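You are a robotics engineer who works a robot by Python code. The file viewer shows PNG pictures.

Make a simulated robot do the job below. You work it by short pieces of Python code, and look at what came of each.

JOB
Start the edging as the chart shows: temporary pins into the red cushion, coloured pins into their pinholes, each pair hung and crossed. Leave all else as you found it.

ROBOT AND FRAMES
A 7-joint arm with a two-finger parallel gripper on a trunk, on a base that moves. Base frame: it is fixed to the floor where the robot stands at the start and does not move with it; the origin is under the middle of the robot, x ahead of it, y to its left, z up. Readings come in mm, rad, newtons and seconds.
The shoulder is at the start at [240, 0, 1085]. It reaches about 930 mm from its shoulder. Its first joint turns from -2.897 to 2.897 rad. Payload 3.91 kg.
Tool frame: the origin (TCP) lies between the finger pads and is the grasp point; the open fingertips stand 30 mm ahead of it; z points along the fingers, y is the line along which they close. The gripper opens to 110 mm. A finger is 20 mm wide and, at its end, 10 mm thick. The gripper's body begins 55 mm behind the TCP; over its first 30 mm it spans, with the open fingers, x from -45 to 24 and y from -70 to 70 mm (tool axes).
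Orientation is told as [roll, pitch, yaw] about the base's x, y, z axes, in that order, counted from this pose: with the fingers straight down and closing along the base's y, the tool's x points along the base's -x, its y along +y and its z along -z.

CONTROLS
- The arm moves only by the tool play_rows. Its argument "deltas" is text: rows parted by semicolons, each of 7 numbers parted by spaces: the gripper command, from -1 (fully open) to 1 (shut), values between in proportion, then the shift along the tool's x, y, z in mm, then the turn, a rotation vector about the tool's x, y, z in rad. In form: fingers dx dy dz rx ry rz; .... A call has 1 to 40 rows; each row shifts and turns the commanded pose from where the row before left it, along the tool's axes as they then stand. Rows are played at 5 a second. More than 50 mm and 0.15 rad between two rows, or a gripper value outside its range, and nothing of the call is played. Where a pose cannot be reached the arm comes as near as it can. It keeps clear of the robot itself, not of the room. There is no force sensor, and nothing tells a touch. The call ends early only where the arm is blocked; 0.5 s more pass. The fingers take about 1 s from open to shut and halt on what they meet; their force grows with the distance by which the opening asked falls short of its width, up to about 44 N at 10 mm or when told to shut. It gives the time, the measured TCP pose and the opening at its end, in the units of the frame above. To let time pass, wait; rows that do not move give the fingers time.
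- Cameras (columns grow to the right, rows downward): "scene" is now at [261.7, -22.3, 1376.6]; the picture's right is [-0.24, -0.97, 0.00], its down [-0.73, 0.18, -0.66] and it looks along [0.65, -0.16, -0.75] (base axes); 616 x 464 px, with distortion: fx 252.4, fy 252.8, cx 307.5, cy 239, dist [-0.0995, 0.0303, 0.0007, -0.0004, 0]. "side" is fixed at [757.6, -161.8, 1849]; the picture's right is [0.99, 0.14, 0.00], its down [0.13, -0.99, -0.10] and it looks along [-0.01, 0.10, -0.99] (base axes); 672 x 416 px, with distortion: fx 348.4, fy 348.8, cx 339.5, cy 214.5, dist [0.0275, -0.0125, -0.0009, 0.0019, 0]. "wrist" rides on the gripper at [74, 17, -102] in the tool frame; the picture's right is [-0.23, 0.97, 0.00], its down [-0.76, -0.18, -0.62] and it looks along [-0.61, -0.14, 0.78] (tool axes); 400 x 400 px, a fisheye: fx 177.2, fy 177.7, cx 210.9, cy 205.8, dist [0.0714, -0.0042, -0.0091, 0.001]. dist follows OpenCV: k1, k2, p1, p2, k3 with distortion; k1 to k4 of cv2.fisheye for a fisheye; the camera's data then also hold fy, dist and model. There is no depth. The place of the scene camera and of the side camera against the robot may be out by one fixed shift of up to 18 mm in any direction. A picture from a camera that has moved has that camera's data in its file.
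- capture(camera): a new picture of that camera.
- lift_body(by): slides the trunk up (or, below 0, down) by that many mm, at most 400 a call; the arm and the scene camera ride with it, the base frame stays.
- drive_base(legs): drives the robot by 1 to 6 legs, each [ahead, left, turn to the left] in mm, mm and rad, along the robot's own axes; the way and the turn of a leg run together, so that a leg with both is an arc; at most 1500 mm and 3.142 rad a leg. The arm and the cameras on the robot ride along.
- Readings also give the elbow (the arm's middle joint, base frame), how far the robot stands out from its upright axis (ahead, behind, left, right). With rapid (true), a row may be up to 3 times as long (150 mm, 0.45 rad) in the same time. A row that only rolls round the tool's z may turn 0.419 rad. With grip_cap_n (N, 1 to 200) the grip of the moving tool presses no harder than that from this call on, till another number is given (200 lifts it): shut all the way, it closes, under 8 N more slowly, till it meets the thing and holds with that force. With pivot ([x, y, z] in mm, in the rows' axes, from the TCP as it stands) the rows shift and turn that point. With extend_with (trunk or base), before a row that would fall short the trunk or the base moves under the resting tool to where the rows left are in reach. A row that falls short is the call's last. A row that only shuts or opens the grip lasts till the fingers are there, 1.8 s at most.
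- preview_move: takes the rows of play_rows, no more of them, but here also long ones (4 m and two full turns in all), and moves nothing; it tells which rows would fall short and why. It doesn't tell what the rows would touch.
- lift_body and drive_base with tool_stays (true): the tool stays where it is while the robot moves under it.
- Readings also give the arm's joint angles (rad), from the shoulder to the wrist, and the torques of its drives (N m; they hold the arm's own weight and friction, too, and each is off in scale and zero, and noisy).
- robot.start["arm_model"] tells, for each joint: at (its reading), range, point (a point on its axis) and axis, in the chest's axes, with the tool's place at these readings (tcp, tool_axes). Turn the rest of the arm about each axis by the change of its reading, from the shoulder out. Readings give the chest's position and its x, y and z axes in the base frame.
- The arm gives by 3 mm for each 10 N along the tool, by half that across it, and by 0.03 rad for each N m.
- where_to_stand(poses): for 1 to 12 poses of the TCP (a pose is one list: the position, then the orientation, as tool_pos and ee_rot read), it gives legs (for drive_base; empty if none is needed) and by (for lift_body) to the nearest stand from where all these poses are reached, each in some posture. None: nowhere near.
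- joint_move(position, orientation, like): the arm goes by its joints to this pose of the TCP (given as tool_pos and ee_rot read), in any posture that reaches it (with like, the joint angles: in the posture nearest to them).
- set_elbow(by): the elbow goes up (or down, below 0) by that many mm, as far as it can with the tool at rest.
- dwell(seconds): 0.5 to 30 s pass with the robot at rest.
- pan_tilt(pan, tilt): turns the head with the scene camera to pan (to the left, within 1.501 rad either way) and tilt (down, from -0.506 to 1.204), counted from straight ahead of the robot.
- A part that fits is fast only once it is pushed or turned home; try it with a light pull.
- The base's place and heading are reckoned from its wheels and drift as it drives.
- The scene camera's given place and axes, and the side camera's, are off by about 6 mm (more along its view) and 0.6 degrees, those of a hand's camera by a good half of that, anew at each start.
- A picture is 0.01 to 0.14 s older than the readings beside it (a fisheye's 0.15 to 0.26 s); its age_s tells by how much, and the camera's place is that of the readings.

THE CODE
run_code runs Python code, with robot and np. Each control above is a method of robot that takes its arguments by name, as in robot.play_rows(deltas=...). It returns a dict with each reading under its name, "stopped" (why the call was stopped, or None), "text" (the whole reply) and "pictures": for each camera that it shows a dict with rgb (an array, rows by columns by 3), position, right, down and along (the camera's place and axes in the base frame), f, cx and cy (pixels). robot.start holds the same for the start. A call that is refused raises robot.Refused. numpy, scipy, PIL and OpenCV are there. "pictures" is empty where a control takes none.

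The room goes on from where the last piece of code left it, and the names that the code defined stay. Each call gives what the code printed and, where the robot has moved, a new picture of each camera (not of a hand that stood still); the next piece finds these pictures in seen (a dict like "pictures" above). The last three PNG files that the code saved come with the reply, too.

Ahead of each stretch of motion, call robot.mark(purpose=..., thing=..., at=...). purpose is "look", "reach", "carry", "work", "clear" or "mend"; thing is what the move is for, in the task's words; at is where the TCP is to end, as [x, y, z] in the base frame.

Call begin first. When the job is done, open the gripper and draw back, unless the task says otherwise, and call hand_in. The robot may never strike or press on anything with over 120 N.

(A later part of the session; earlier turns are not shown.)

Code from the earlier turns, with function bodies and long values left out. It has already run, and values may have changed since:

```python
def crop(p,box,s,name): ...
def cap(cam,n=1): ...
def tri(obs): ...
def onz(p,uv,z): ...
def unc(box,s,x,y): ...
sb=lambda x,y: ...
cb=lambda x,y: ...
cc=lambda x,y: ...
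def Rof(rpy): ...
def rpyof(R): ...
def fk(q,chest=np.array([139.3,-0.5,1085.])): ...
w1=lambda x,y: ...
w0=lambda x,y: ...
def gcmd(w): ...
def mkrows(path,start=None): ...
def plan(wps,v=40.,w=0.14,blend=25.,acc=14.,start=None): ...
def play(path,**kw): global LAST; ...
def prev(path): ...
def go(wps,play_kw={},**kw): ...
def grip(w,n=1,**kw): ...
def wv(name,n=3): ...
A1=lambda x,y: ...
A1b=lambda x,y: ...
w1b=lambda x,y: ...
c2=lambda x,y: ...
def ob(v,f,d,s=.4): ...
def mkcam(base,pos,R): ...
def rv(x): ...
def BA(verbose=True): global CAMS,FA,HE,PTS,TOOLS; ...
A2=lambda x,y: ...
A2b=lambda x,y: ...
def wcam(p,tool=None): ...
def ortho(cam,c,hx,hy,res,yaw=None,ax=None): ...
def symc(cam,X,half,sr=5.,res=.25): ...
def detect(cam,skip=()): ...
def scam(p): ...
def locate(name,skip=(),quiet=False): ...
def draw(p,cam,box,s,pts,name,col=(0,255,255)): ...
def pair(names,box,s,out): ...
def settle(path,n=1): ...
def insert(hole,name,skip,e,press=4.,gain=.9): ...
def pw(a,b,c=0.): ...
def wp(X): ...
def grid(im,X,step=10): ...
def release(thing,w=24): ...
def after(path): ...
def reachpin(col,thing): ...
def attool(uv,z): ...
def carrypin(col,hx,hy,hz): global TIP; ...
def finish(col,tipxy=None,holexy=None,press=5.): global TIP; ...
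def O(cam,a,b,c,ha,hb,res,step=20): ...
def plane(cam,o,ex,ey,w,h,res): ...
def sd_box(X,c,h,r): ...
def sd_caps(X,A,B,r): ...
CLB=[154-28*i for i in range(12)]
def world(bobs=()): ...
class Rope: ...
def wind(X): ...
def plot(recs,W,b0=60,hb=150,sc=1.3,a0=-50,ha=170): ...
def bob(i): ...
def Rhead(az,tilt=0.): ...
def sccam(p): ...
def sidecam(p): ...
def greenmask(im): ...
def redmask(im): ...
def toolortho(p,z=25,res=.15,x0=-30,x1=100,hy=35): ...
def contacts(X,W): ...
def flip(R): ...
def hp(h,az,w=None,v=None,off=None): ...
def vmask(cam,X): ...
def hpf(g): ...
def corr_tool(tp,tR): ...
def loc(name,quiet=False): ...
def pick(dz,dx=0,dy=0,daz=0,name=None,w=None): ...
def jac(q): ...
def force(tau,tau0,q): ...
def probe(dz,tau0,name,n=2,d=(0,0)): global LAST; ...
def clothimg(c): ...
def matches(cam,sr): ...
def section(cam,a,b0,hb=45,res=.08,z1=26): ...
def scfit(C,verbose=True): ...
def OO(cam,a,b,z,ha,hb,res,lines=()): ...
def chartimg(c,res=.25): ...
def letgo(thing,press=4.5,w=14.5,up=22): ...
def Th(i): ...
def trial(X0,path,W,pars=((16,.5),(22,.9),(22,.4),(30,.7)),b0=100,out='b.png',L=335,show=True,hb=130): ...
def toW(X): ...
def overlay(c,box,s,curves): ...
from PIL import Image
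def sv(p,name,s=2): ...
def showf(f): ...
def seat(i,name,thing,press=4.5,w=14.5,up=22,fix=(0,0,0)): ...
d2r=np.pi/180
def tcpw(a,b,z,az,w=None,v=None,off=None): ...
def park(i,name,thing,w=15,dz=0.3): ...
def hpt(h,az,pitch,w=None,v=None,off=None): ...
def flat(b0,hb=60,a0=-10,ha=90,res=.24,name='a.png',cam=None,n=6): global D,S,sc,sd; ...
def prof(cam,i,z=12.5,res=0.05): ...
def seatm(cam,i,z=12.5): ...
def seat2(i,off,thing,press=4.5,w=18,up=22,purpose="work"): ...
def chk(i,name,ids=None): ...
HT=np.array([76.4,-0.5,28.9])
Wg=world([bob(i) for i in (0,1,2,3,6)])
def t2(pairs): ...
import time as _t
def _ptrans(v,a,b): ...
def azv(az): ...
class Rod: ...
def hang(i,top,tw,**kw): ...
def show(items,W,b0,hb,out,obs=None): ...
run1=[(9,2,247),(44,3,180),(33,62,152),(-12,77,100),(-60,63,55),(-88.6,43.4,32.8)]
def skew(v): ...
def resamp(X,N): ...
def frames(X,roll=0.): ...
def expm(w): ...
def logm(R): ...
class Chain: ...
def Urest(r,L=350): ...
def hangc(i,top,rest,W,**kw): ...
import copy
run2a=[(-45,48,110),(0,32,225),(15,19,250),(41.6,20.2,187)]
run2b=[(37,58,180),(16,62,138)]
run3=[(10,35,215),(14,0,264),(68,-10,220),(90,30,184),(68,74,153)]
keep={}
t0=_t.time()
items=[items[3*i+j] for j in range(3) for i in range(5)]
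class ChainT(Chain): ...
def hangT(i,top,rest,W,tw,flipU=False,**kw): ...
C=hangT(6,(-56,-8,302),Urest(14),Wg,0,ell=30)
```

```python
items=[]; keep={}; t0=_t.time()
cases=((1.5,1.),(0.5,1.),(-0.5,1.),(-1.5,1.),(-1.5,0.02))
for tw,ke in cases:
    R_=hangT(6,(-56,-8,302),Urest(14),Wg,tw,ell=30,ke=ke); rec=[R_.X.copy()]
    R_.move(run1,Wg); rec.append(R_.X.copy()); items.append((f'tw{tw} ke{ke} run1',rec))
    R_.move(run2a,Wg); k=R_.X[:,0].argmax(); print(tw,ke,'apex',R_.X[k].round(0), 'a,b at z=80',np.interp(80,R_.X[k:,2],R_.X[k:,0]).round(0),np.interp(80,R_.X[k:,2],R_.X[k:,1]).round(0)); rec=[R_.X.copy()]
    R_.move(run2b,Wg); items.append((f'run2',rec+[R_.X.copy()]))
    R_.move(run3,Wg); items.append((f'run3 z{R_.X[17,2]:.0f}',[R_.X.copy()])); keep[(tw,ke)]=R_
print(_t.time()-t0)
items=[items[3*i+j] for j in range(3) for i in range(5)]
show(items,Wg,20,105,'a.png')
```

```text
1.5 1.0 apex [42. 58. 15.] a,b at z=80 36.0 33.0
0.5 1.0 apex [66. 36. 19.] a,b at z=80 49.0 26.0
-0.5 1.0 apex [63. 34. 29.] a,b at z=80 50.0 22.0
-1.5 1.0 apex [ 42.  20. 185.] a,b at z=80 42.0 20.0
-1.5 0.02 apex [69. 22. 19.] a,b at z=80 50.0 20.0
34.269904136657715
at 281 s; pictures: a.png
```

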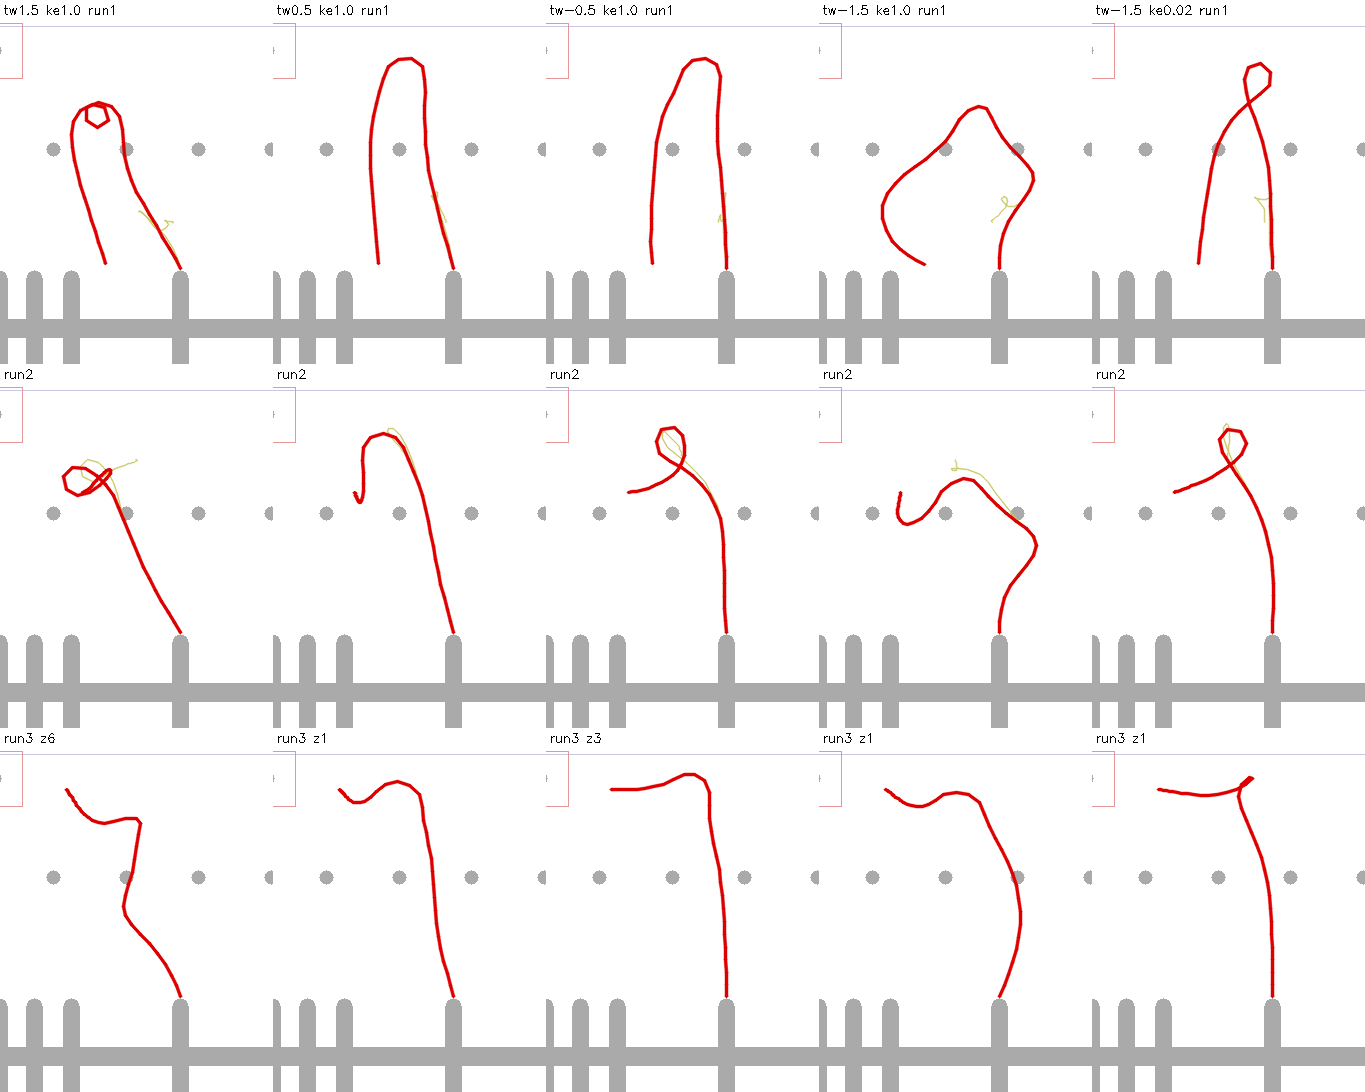

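```python
import os
print(os.cpu_count())
base=keep[(-1.5,0.02)]
print(base.X[12:24].round(0))
def turning(X):
    e=np.diff(X[:,:2],axis=0); m=np.linalg.norm(e,axis=1)>3
    a=np.unwrap(np.arctan2(e[m,1],e[m,0])); return (a[-1]-a[0])/d2r
def cross0(X):
    return [int(round(X[i,1]+(X[i+1,1]-X[i,1])*X[i,0]/(X[i,0]-X[i+1,0]))) for i in range(len(X)-1) if X[i,0]*X[i+1,0]<0]
endG=[(-62,52,52),(-91.6,42.3,32)]
cands={
'pull left':[(50,120,150),(10,125,125),(-25,85,90)],
'pull back':[(30,85,160),(-20,85,140),(-50,70,95)],
'up, back-left':[(45,60,200),(0,62,185),(-15,66,130),(-35,62,85)],
'up fwd right':[(50,30,215),(70,-5,200),(40,20,185),(-5,65,150),(-30,66,95)],
'straight':[(30,76,122),(-20,66,85)],
}
items=[]; t0=_t.time()
for nm,pp in cands.items():
    C=copy.deepcopy(base); rec=[C.X.copy()]; C.move(pp+endG,Wg,rec=rec); items.append((f'{nm} {turning(C.X):.0f}',rec)); print(nm,wind(C.X),cross0(C.X))
print(_t.time()-t0); show(items,Wg,20,105,'a.png')
```

```text
2
[[25. -2.  1.]
 [34.  2.  1.]
 [44.  6.  2.]
 [53. 10.  1.]
 [62. 13.  0.]
 [72. 10.  1.]
 [77.  4.  7.]
 [76.  2. 17.]
 [71.  7. 24.]
 [67. 14. 30.]
 [65. 21. 36.]
 [64. 29. 43.]]
pull left [0, 0, 1, 0, 0, 0] [-8, 60]
pull back [0, 0, 1, 0, 0, 0] [-9, 51]
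up, back-left [0, 0, 1, 0, 0, 0] [-4, 39]
up fwd right [0, 0, 1, 0, 0, 0] [-8, 53]
straight [0, 0, 1, 0, 0, 0] [-8, 29]
8.531412839889526
at 281 s; pictures: a.png
```

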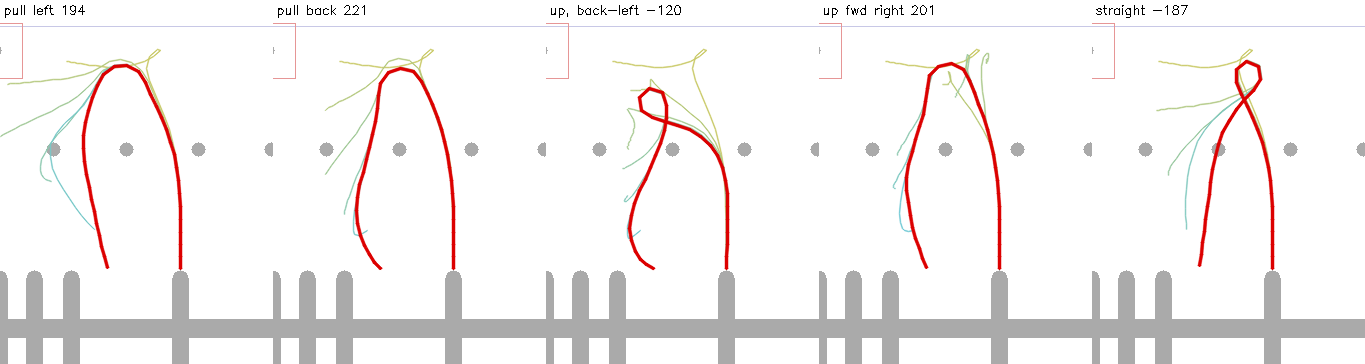

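```python
bases={}; t0=_t.time(); items=[]
for ell,mu,ke,r in ((30,0.8,0.01,14),(30,0.5,0.014,14),(26,1.0,0.014,14),(34,1.0,0.012,15),(30,1.0,0.03,14)):
    R_=hangT(6,(-56,-8,302),Urest(r),Wg,-1.5,ell=ell,ke=ke,mu=mu)
    R_.move(run1,Wg,ds=4); items.append((f'{ell} {mu} {ke} run1',[R_.X.copy()]))
    R_.move(run2a+run2b,Wg,ds=4); items.append(('run2',[R_.X.copy()]))
    R_.move(run3,Wg,ds=4); items.append(('run3',[R_.X.copy()])); bases[(ell,mu,ke,r)]=R_
print(_t.time()-t0)
items=[items[3*i+j] for j in range(3) for i in range(5)]
show(items,Wg,20,105,'a.png')
Wv=wv('g4n',4); cam,(tp,tR)=loc('g4n'); D=cap('side',6); sd=sidecam(D); S=cap('scene',6); sc=scfit(S)
Image.fromarray(np.hstack([np.asarray(O(c,20,30,1.2,70,55,.24)) for c in (cam,sc,sd)])).save('b.png')
```

```text
29.991156578063965
g4n n 41 corr [-2.52  0.53  0.47  1.05  2.72 -0.18] rms 0.08 tcp(pillow) [ -8.61  73.88 179.92] rot-cmd [-0.91  3.8  -1.67] act-cmd [ 4.3   0.39 -0.98]
scene fit 16 [-0.2   0.36  0.18 -0.45 -0.41 -0.41] 0.028286715888626662
at 282 s; pictures: a.png, b.png
```

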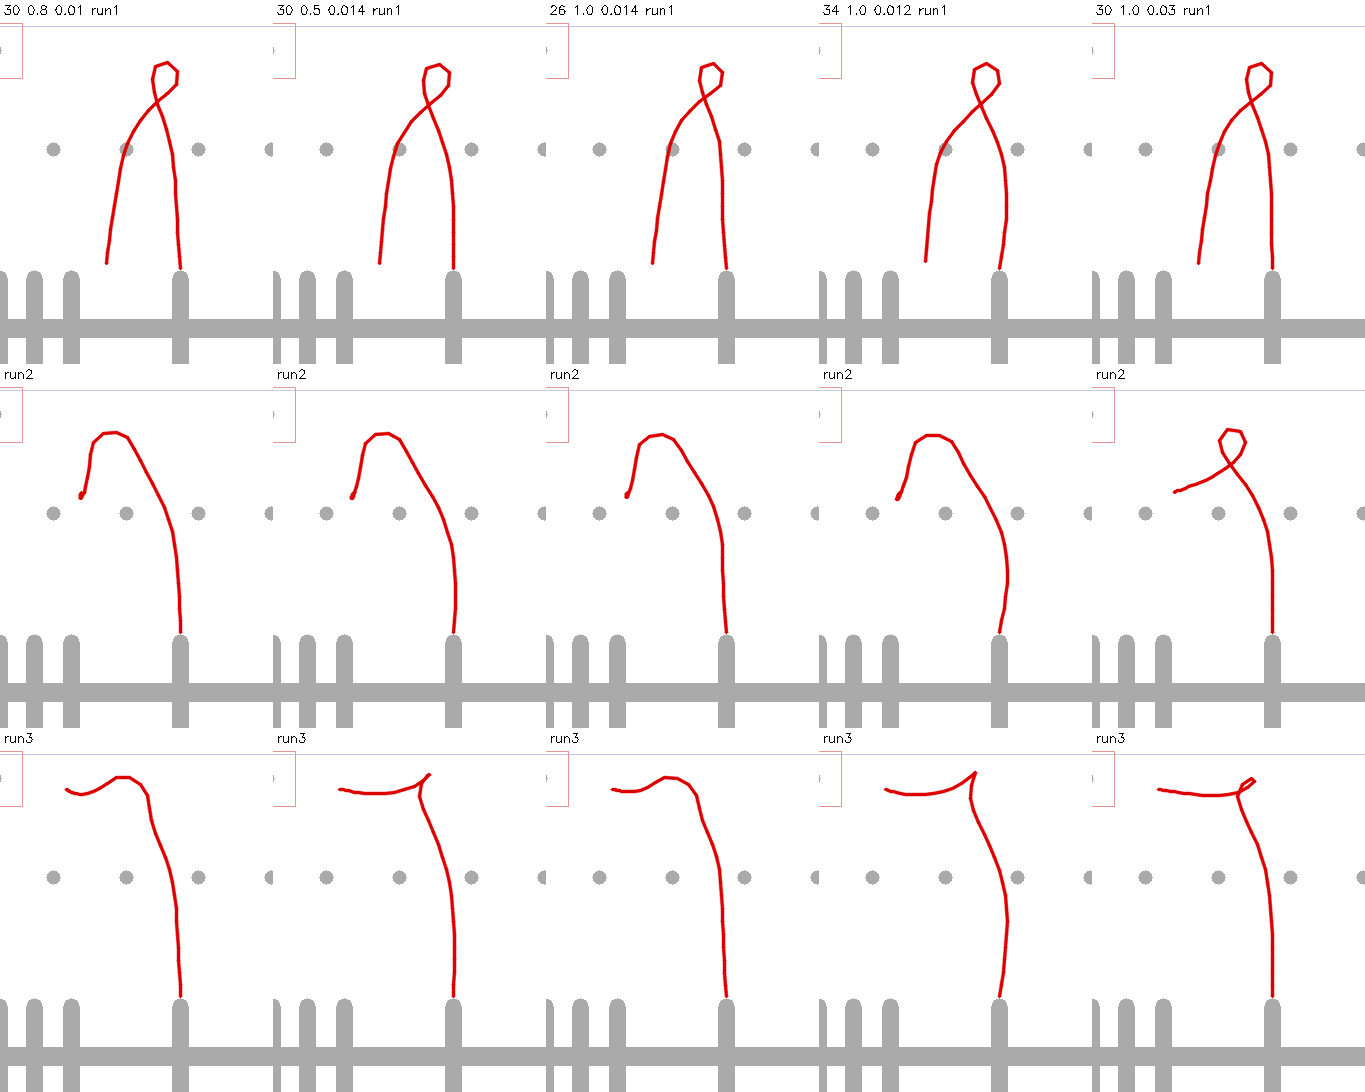

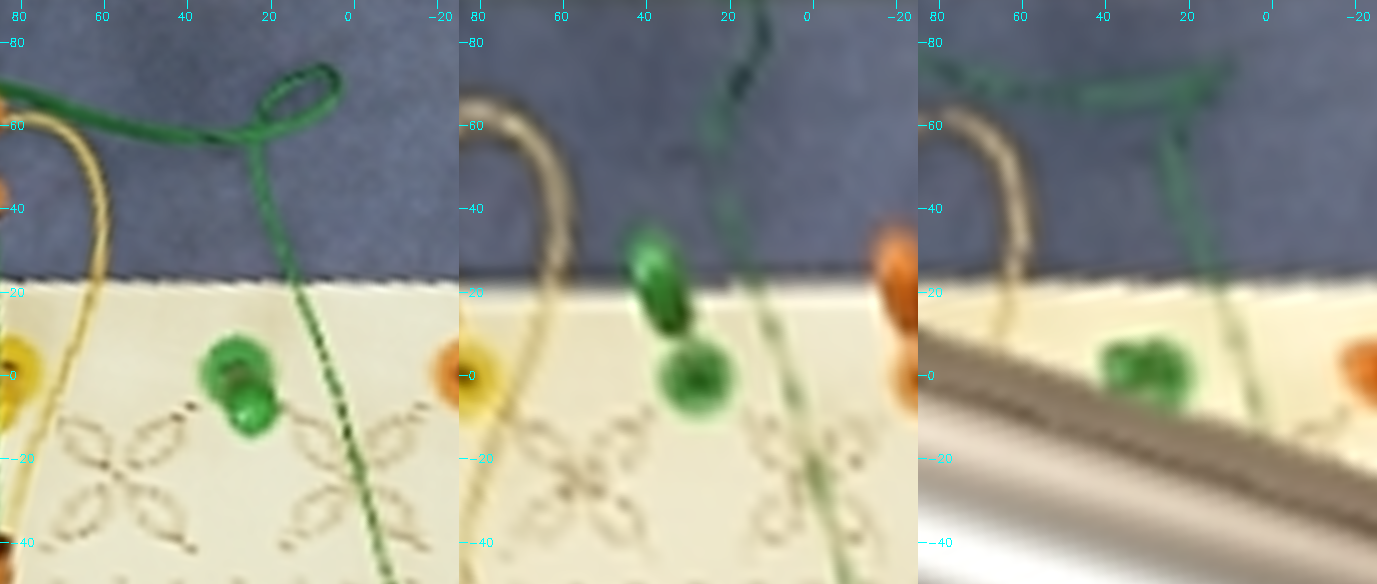

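```python
bs=[keep[(-1.5,0.02)],bases[(30,1.0,0.03,14)]]
for ell,mu,ke,r in ((30,0.5,0.03,14),(26,0.8,0.045,14)):
    R_=hangT(6,(-56,-8,302),Urest(r),Wg,-1.5,ell=ell,ke=ke,mu=mu); R_.move(run3[1:],Wg,ds=4); bs.append(R_)
bs2=[]
for C in bs:
    C=copy.deepcopy(C); C.R=rv([0,0,4*d2r])@C.R; C.X=C.pos(C.R); C.h=C.X[-1].copy(); C.move([(68,74,153)]*2,Wg); bs2.append(C)
cands={
'A':[(30,85,160),(-20,85,140),(-50,70,95)],
'B':[(42,112,152),(0,105,135),(-35,72,95)],
'C':[(35,95,165),(-15,95,150),(-25,66,100)],
}
items=[]; t0=_t.time()
for nm,pp in cands.items():
    items.append(('start',[c.X for c in bs2]))
    for C in bs2:
        C=copy.deepcopy(C); rec=[C.X.copy()]; C.move(pp+endG,Wg,rec=rec,ds=4); items.append((f'{nm} {turning(C.X):.0f}',rec)); print(nm,wind(C.X),cross0(C.X))
print(_t.time()-t0); show(items,Wg,20,105,'a.png')
```

```text
A [0, 0, 1, 0, 0, 0] [-2, 57]
A [0, 0, 1, 0, 0, 0] [-2, 58]
A [0, 0, 1, 0, 0, 0] [-2, 59]
A [0, 0, 1, 0, 0, 0] [-4, 57]
B [0, 0, 1, 0, 0, 0] [-1, 65]
B [0, 0, 1, 0, 0, 0] [-2, 66]
B [0, 0, 1, 0, 0, 0] [-1, 65]
B [0, 0, 1, 0, 0, 0] [-4, 67]
C [0, 0, 1, 0, 0, 0] [-2, 61]
C [0, 0, 1, 0, 0, 0] [-2, 62]
C [0, 0, 1, 0, 0, 0] [-2, 62]
C [0, 0, 1, 0, 0, 0] [-4, 62]
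12.208928108215332
at 282 s; pictures: a.png
```

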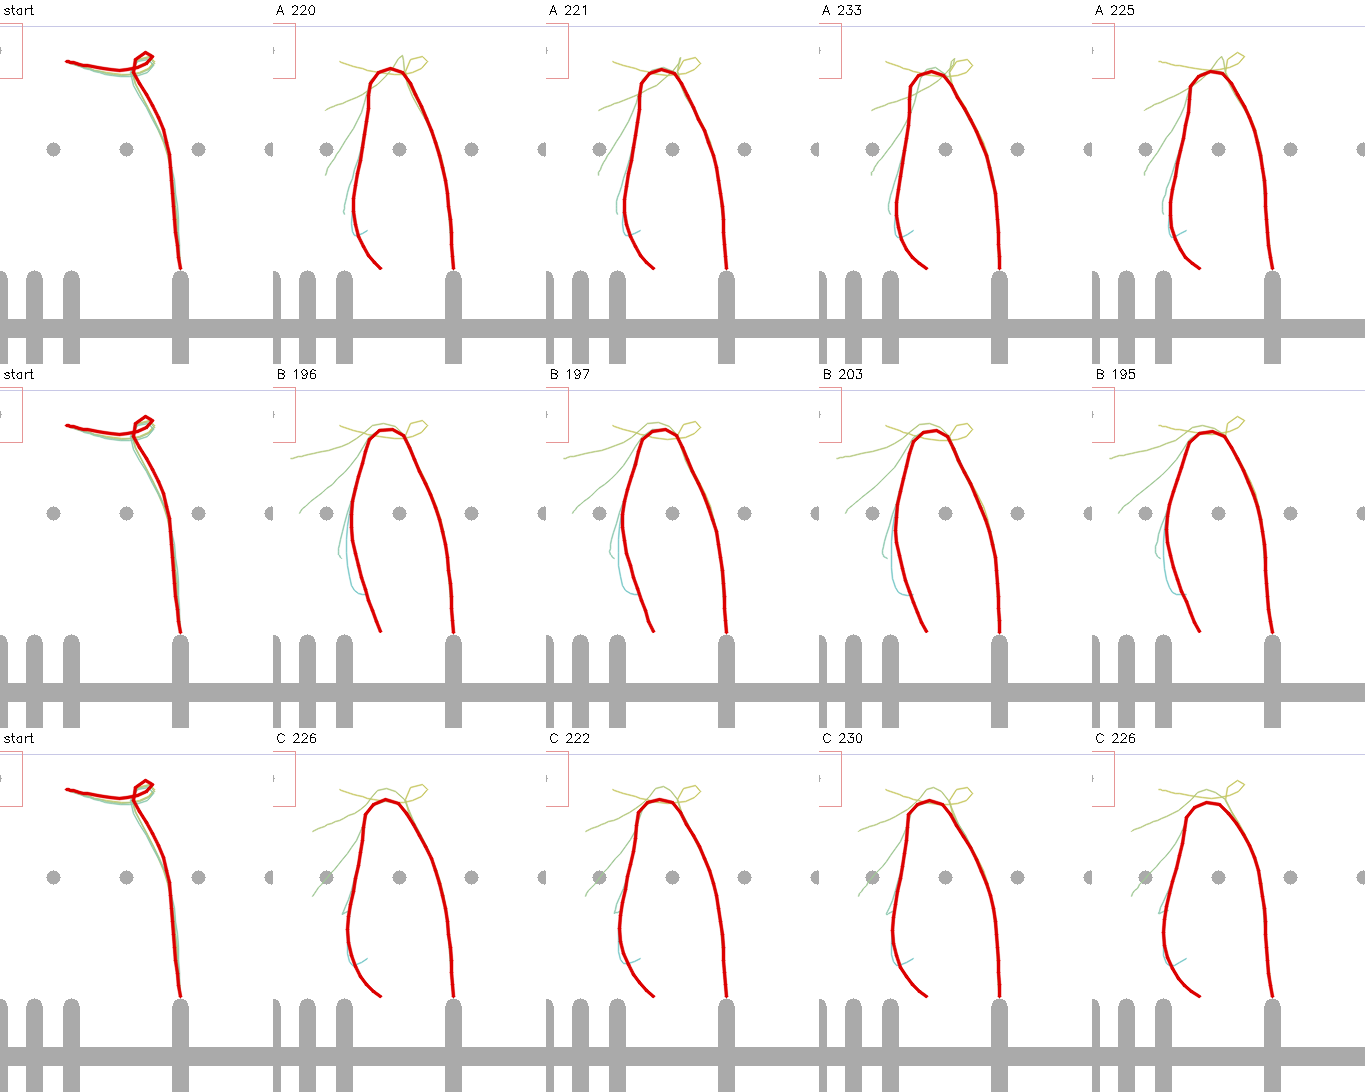

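```python
wps=[hp((38,103,157),0,None,15),hp((-8,100,142),0,None,15)]
path=plan(wps,v=15,blend=10)
robot.mark(purpose="mend",thing="twisted curl in the green thread",at=list(wps[-1][0]))
play(path)
S=cap('scene',1); D=cap('side',1); Wv=cap('wrist',1)
crop(S,(180,260,300,380),7,'a.png'); crop(D,(350,120,440,200),9,'b.png'); crop(Wv,(150,0,310,160),5,'c.png')
```

```text
t 283.8 rows 8 cmd [ 758.87  175.31 1003.95] err [ 0.23  1.69 -1.05] rot err(mrad) [-0.04 -1.   -1.5 ] grip 7.8 q [0.469, 1.89, -1.473, 1.885, -1.237, 1.562, 1.468] tau [-0.37, 12.81, 8.89, -3.05, -0.05, 0.01, -0.02] stop None
at 284 s; pictures: scene, wrist, side, a.png, b.png, c.png
```

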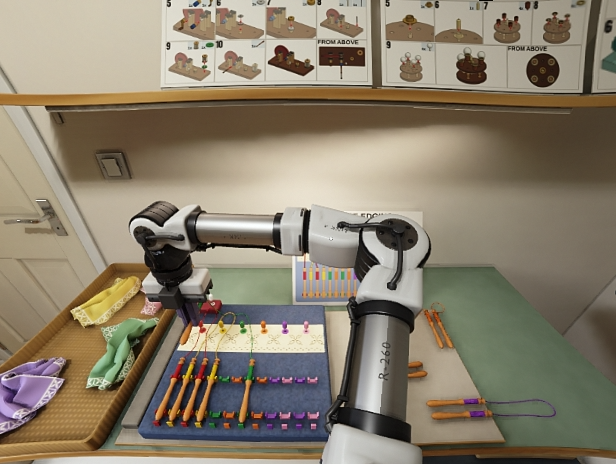

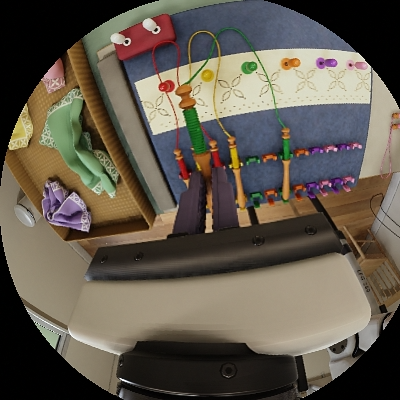

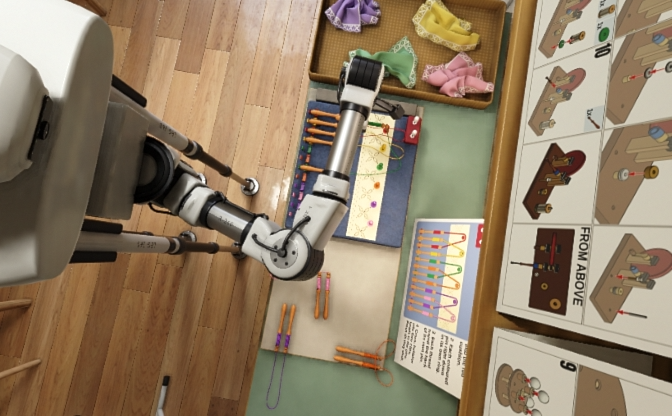

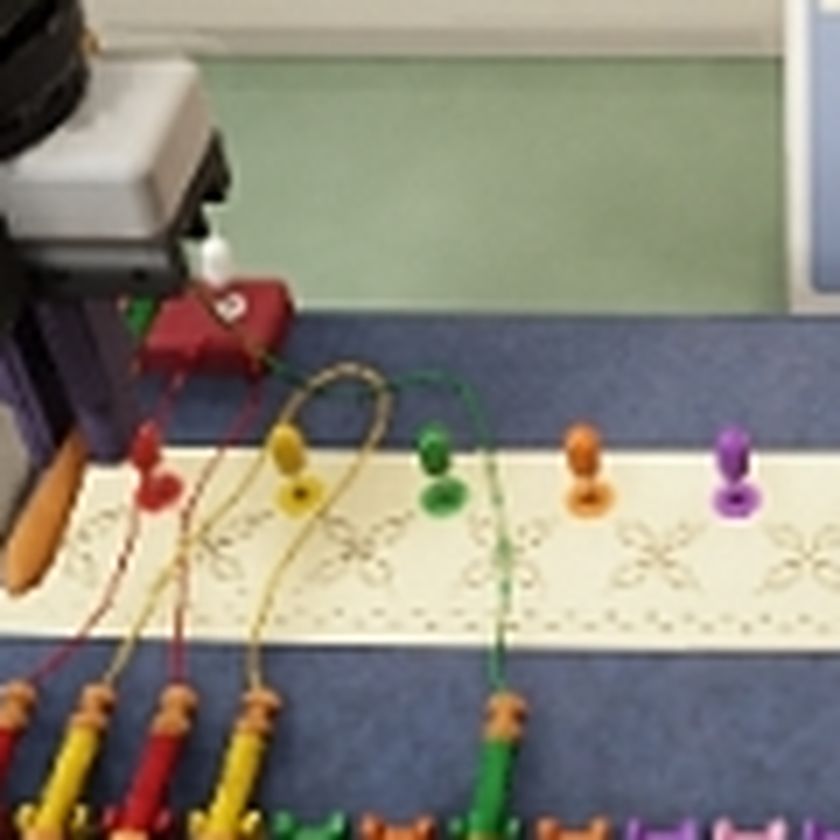

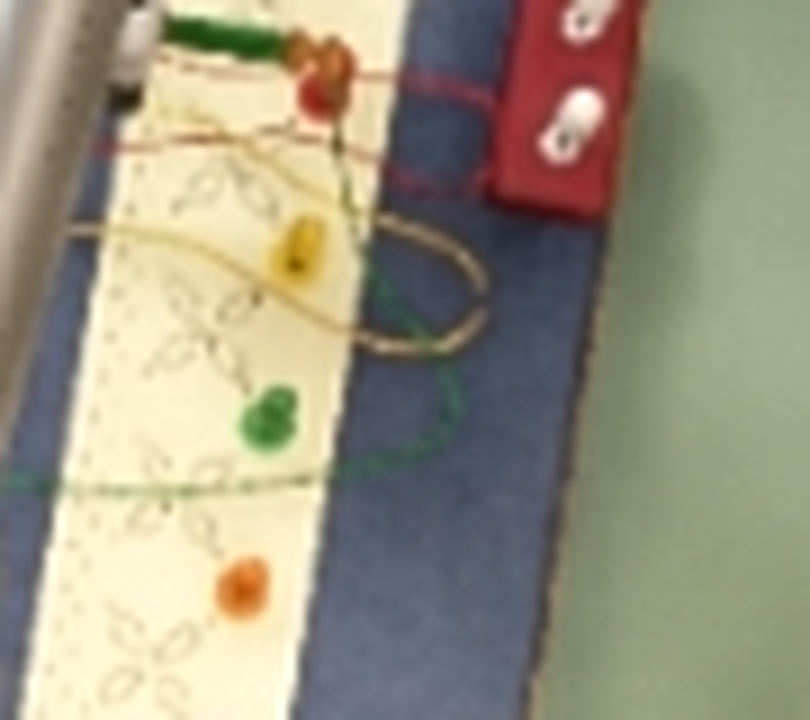

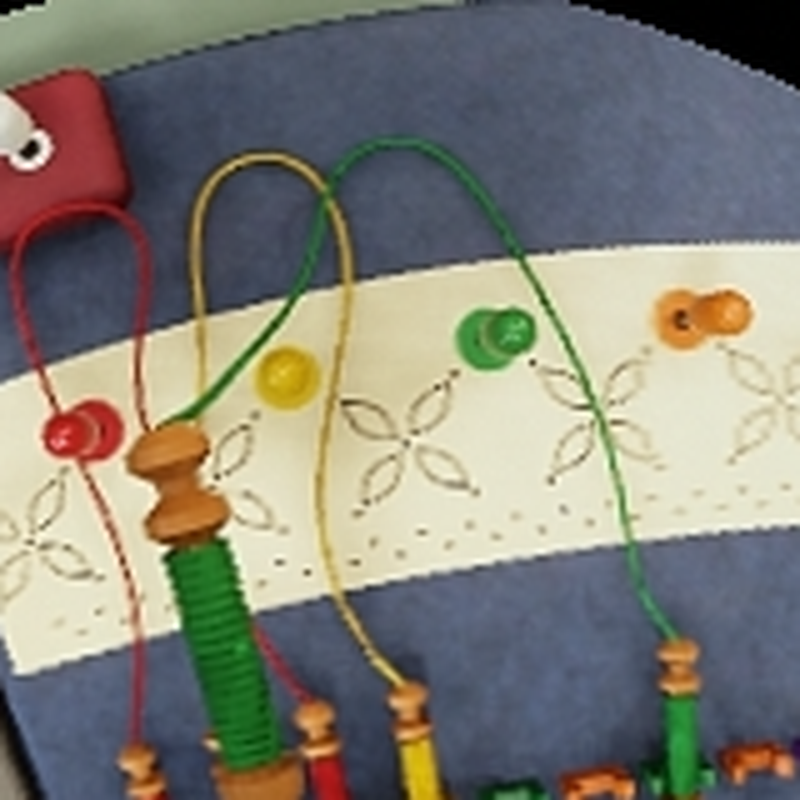

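```python
bs3=[]
for C in bs2[:3]:
    C=copy.deepcopy(C); C.R=rv([0,0,2.5*d2r])@C.R; C.X=C.pos(C.R); C.h=C.X[-1].copy(); C.move([(68,74,153),(38,103,157),(-8,100,142)],Wg,ds=4); bs3.append(C)
print(bs3[0].X[14:26].round(0))
cands={
'A':[(-14,44,140),(-38,40,88),(-68,42,48),(-91.6,42.3,32)],
'B':[(-10,30,142),(-36,32,90),(-68,40,48),(-91.6,42.3,32)],
}
items=[]
for nm,pp in cands.items():
    items.append(('start',[c.X for c in bs3]))
    for C in bs3:
        C=copy.deepcopy(C); rec=[C.X.copy()]; C.move(pp,Wg,rec=rec,ds=4); items.append((f'{nm} {turning(C.X):.0f} maxb {C.X[:,1].max():.0f}',rec)); print(nm,wind(C.X),cross0(C.X))
    items.append(('',[C.X]))
show(items,Wg,20,105,'a.png')
```

```text
[[40. 21.  1.]
 [50. 25.  1.]
 [58. 31.  1.]
 [62. 40.  1.]
 [60. 50.  3.]
 [55. 57.  7.]
 [46. 60. 11.]
 [39. 64. 17.]
 [32. 67. 23.]
 [26. 71. 30.]
 [21. 75. 38.]
 [17. 79. 46.]]
A [0, 0, 1, 0, 0, 0] [3, 47]
A [0, 0, 1, 0, 0, 0] [3, 48]
A [0, 0, 1, 0, 0, 0] [3, 48]
B [0, 0, 1, 0, 0, 0] [3, 40]
B [0, 0, 1, 0, 0, 0] [3, 42]
B [0, 0, 1, 0, 0, 0] [3, 42]
at 284 s; pictures: a.png
```

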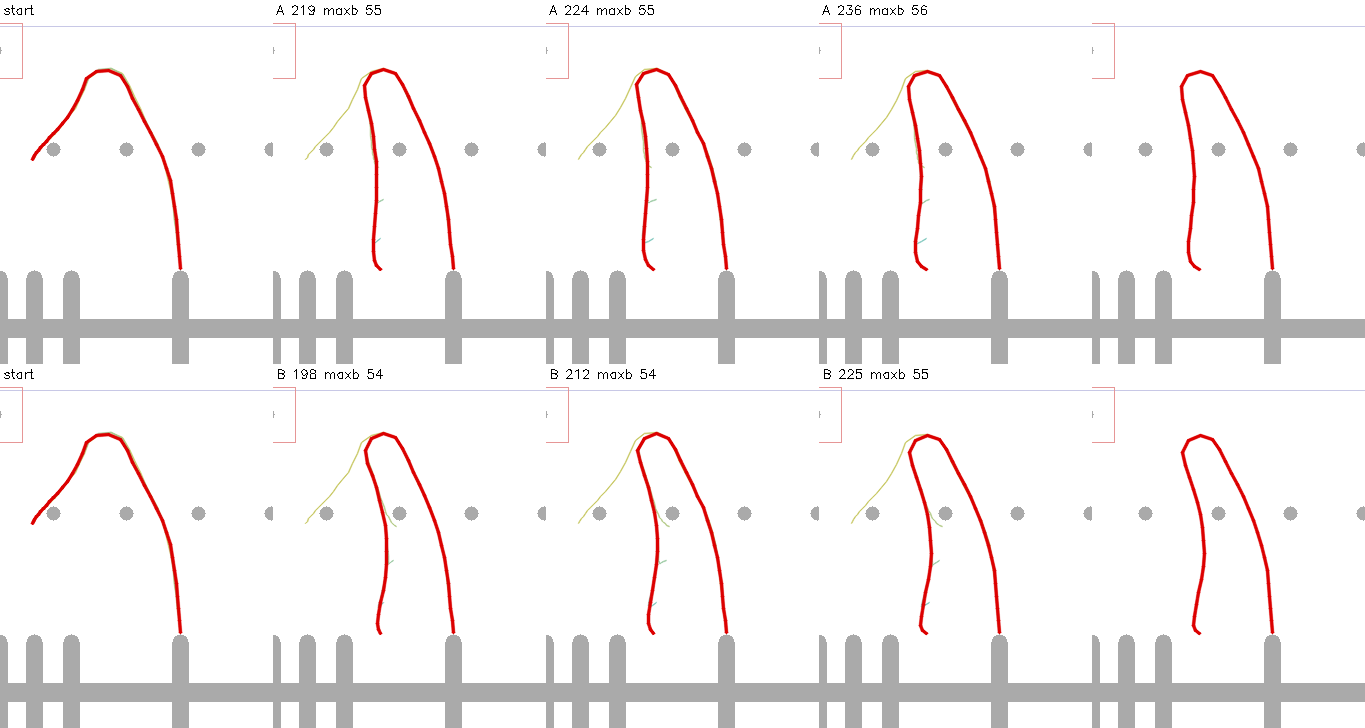

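```python
h0=Th(4)
wps=[hp((-14,45,138),0,None,16),hp((-38,42,88),0,None,18),hp((-68,42,50),0,None,18),hp((h0[0],h0[1],h0[2]+20),0,None,12,off=np.array([5.5,0.3,2.5]))]
path=plan(wps,v=18,blend=14)
robot.mark(purpose="carry",thing="green bobbin to its left-hand clip",at=list(wps[-1][0]-[0,0,20]))
play(settle(path,1))
p=wv('g4h2')
cam,(tp,tR)=loc('g4h2')
print(wp(tp+tR@HT), h0)
flat(28,cam=cam)
Image.fromarray(toolortho(p,24.5)).save('b.png')
for j in (3,6): print(j,seatm(cam,j)[0])
```

```text
t 287.0 rows 14 cmd [672.08 120.62 892.95] err [-1.58  0.28  1.05] rot err(mrad) [-1.96  1.08 -1.5 ] grip 7.8 q [0.641, 1.777, -1.627, 2.293, -1.45, 1.395, 1.674] tau [-0.1, 10.92, 8.18, -1.22, -0.05, -0.08, -0.03] stop None
g4h2 n 26 corr [ 1.08  0.78 -0.49  1.26  0.45 -0.2 ] rms 0.08 tcp(pillow) [-167.53   40.6    59.46] rot-cmd [-0.7   1.53 -1.69] act-cmd [ 5.92 -0.92  0.56]
[-91.18  40.95  30.45] [-91.6  42.3  12.5]
scene fit 8 [ 0.2  -0.06 -0.4   0.42  0.04 -0.55] 0.046386715130864675
3 {'groove': np.float64(-99.96), 'head_b': np.float64(-0.41), 'body_b': np.float64(-0.38)}
6 {'groove': np.float64(-100.0), 'head_b': np.float64(0.44), 'body_b': np.float64(0.28)}
at 287 s; pictures: scene, wrist, side, a.png, b.png
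```

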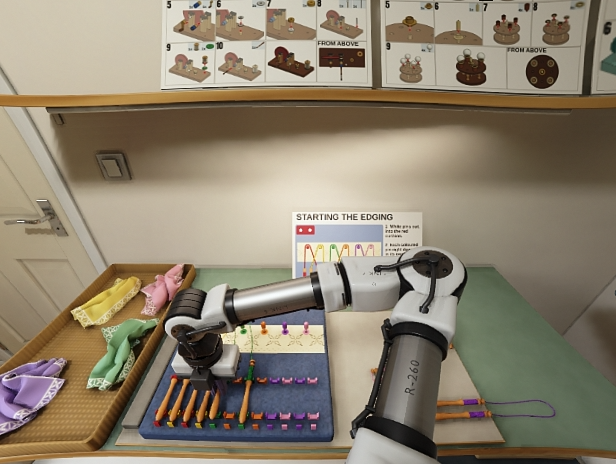

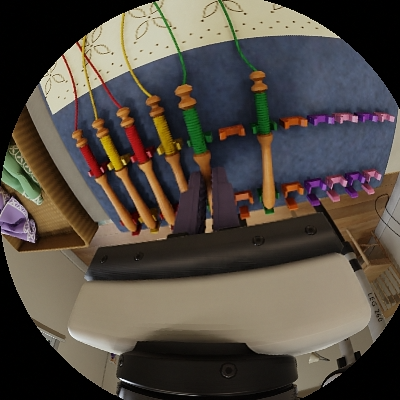

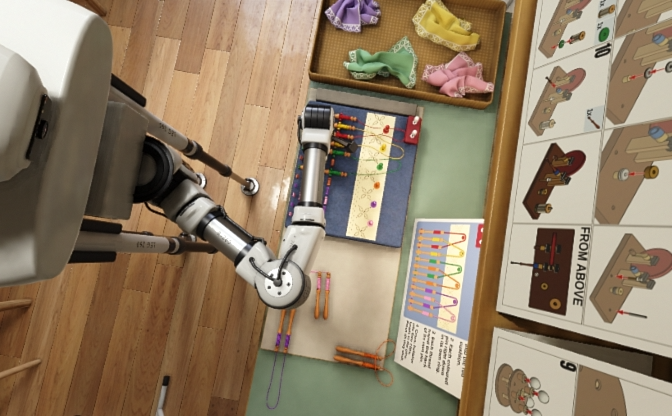

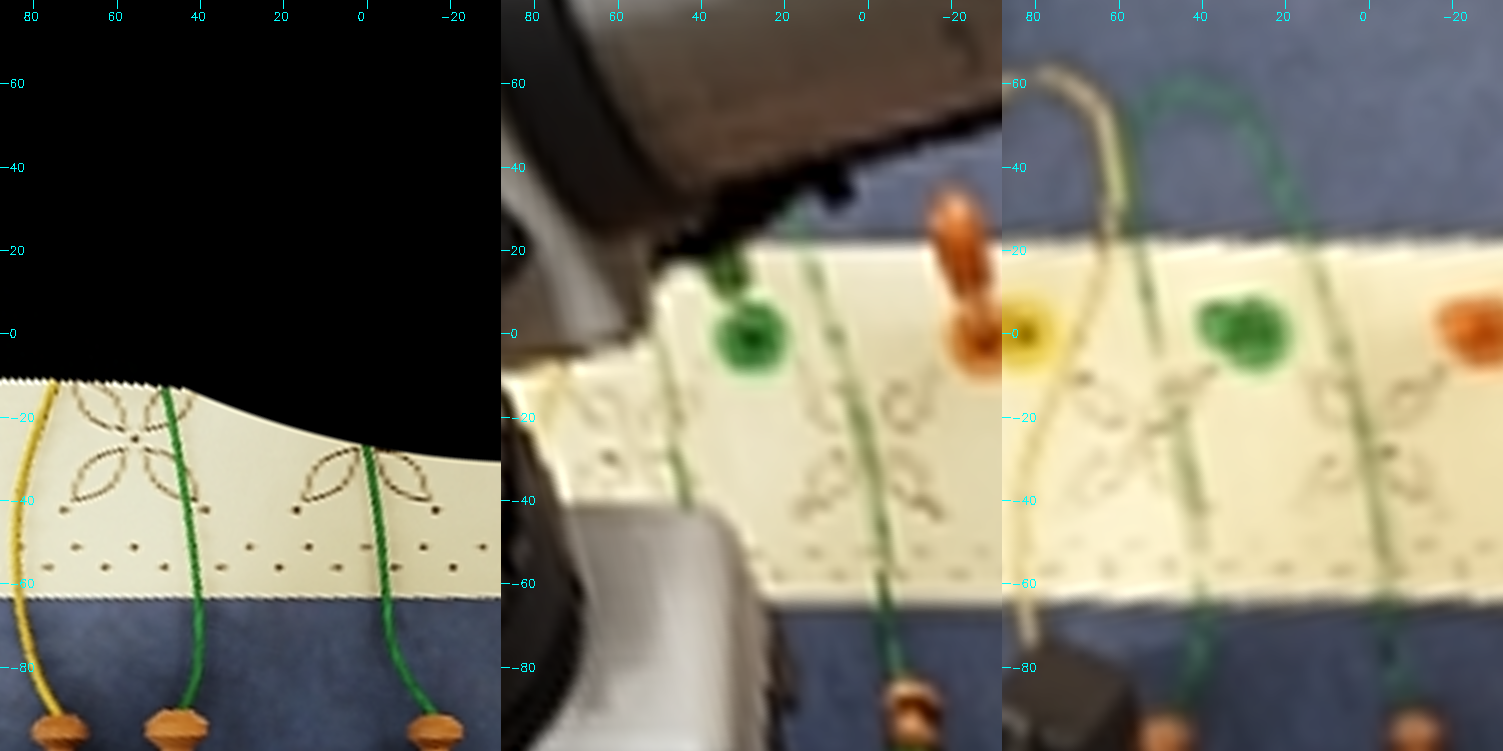

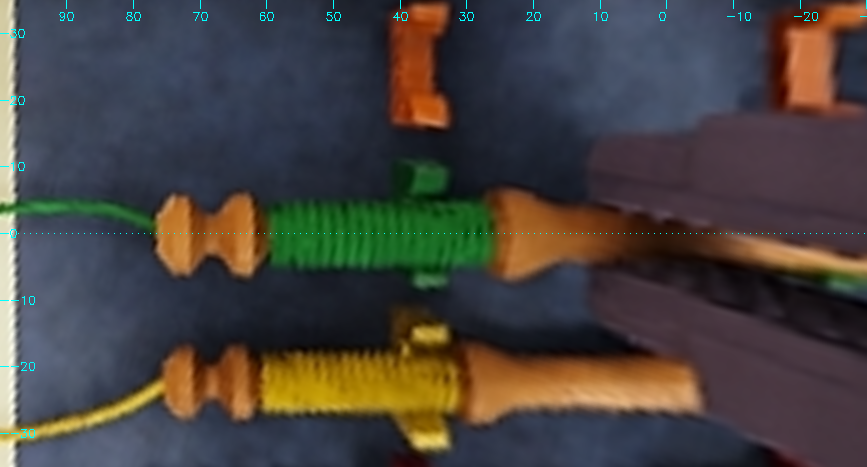

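```python
HT=np.array([76.5,-0.3,28.9])
seat2(4,np.array([5.3,-0.3,1.3]),'green bobbin')
cam=chk(4,'g4s',[2,3,4,6])
D=cap('side',12); S=cap('scene',12); sc=scfit(S); sd=sidecam(D)
Image.fromarray(np.hstack([np.asarray(O(c,70,-520,-35,115,90,.26)) for c in (sc,sd)])).save('b.png')
crop(D,(325,330,405,395),14,'c.png')
```

```text
shift [  0.11   0.8  -18.8 ]
t 288.2 rows 5 cmd [672.19 121.43 869.65] err [-0.79  1.37  6.45] rot err(mrad) [ 0.04  1.   -1.5 ] grip 7.8 q [0.628, 1.758, -1.674, 2.288, -1.494, 1.372, 1.679] tau [-0.48, 8.83, 3.78, -0.63, -0.45, -0.53, 0.0] stop None
t 289.6 rows 5 cmd [672.19 121.43 896.15] err [-1.89  0.87  1.45] rot err(mrad) [-0.04 -1.   -1.5 ] grip 17.9 q [0.641, 1.785, -1.618, 2.293, -1.438, 1.396, 1.674] tau [-0.06, 11.01, 8.0, -1.72, 0.0, 0.03, -0.05] stop None
g4s n 24 corr [-0.72  0.33 -3.09  0.44  1.71  0.16] rms 0.07 tcp(pillow) [-169.57   41.47   60.46] rot-cmd [ 0.4   0.71 -1.34] act-cmd [ 3.81 -0.77 -1.64]
2 {'groove': -100.07, 'head_b': -0.27, 'body_b': -0.25}
3 {'groove': -99.94, 'head_b': -0.29, 'body_b': -0.32}
4 {'groove': -99.91, 'head_b': 0.58, 'body_b': 0.8}
6 {'groove': -100.04, 'head_b': 0.54, 'body_b': 0.29}
scene fit 7 [ 0.22  0.03 -0.4   0.34  0.   -0.3 ] 0.04287720191650762
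at 290 s; pictures: scene, wrist, side, a.png, b.png, c.png
```

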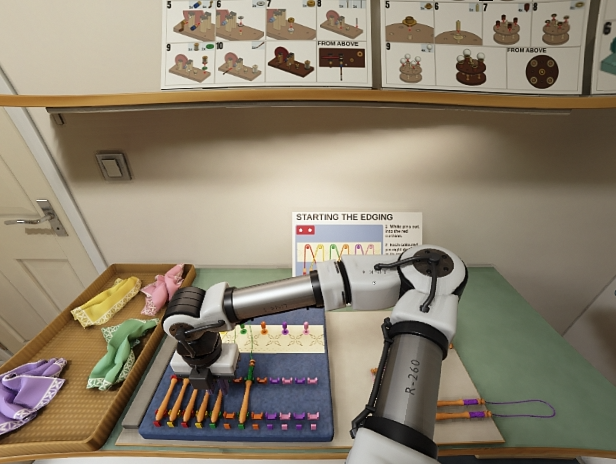

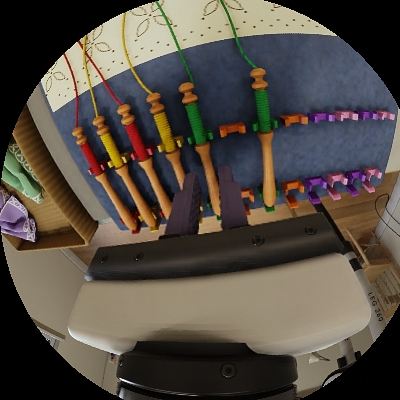

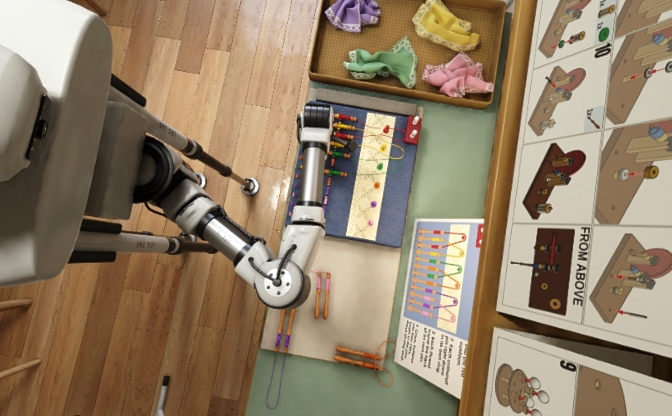

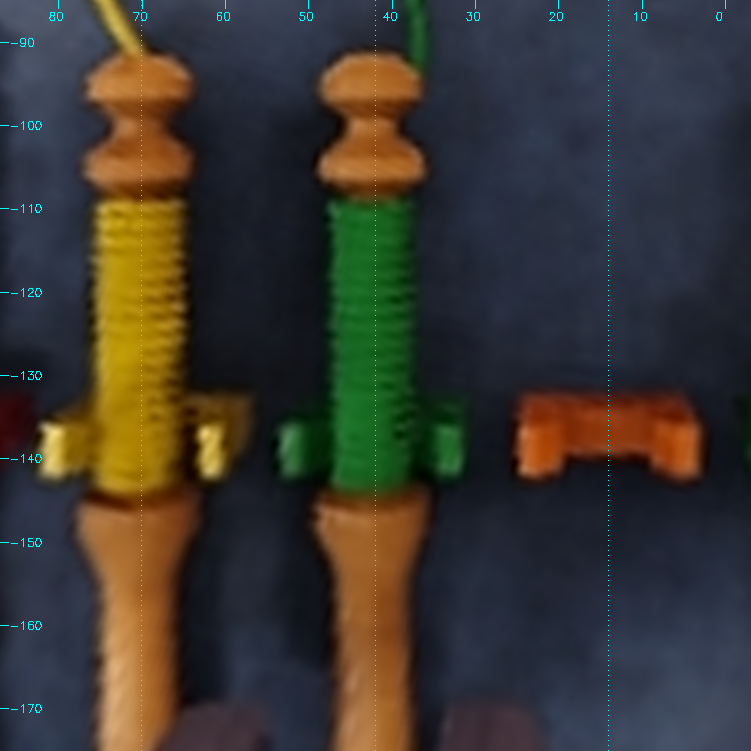

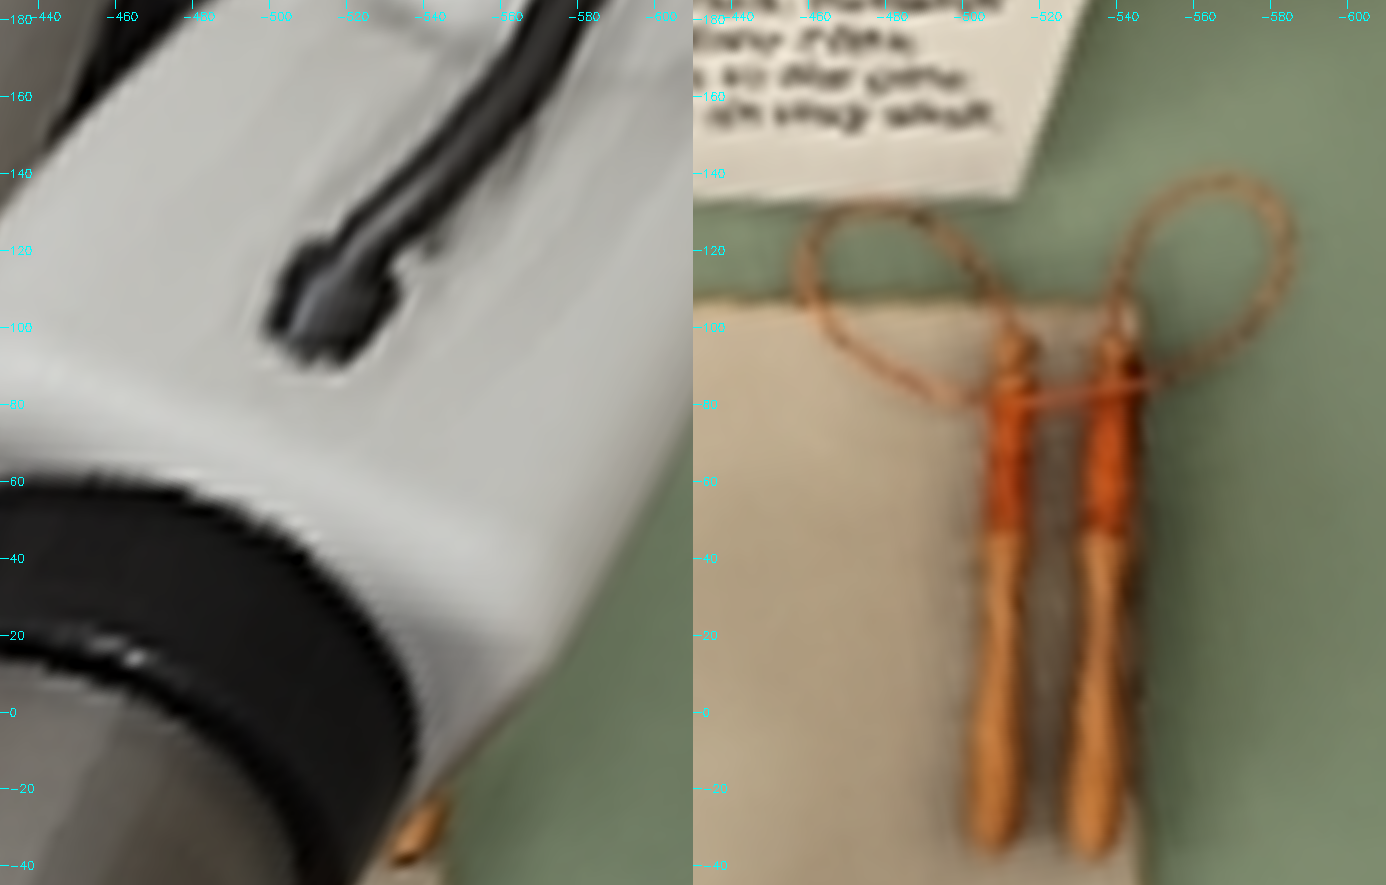

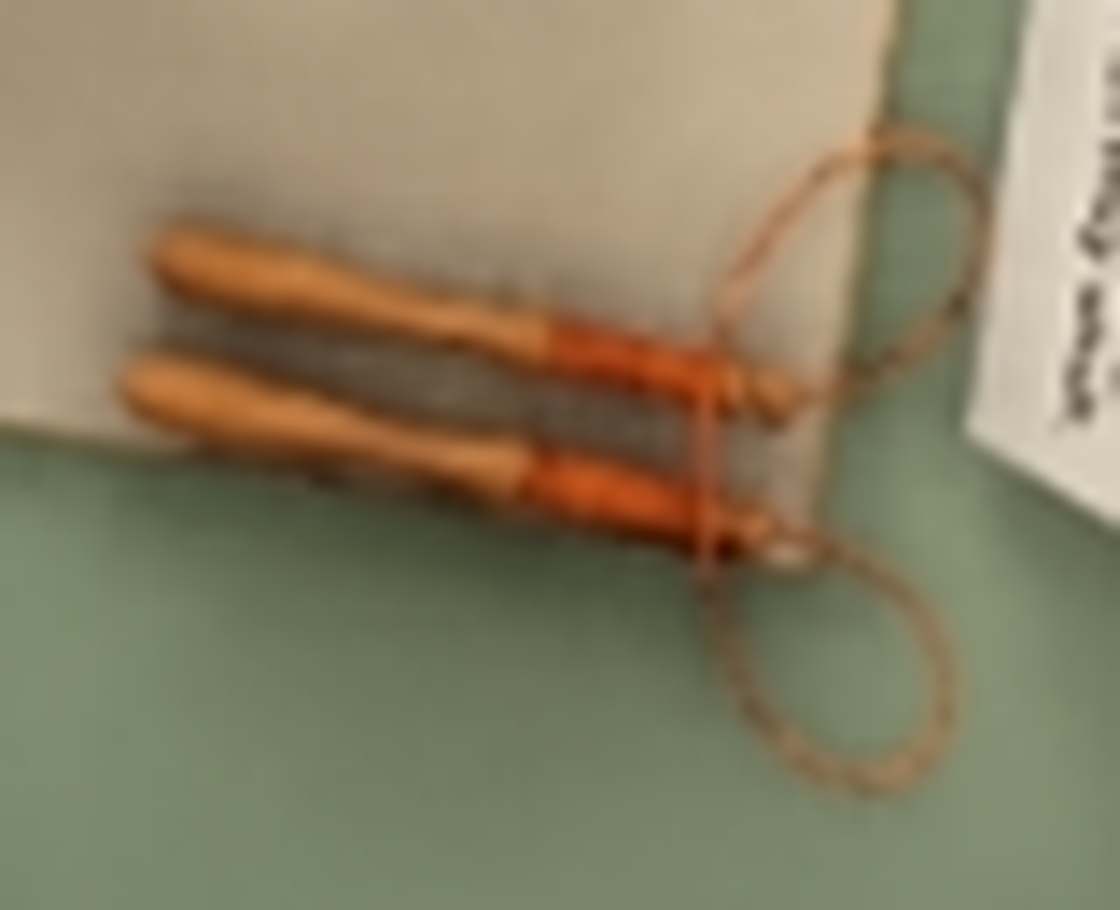

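```python
HT=np.array([76.0,0,27.5]); OFF=np.array([4.5,0,1.0])
azO=-2.7*d2r
hov=hp((99.5,-513.5,-32+30),azO,17,22,off=np.array([3,1,1.0]))
wps=[tcpw(-165,20,95,0,17,30),tcpw(-110,-200,115,0,17,48),(hov[0]+[-12,25,55],hov[1],17,45),hov]
path=plan(wps,v=45,blend=30)
print(len(path), hov[0])
r=robot.preview_move(deltas=';'.join(mkrows(path)) if False else None) if False else None
prev(path)
```

```text
19 [ 844.45 -438.86  858.55]
every row is in reach
at 290 s; pictures: scene, wrist, side
```

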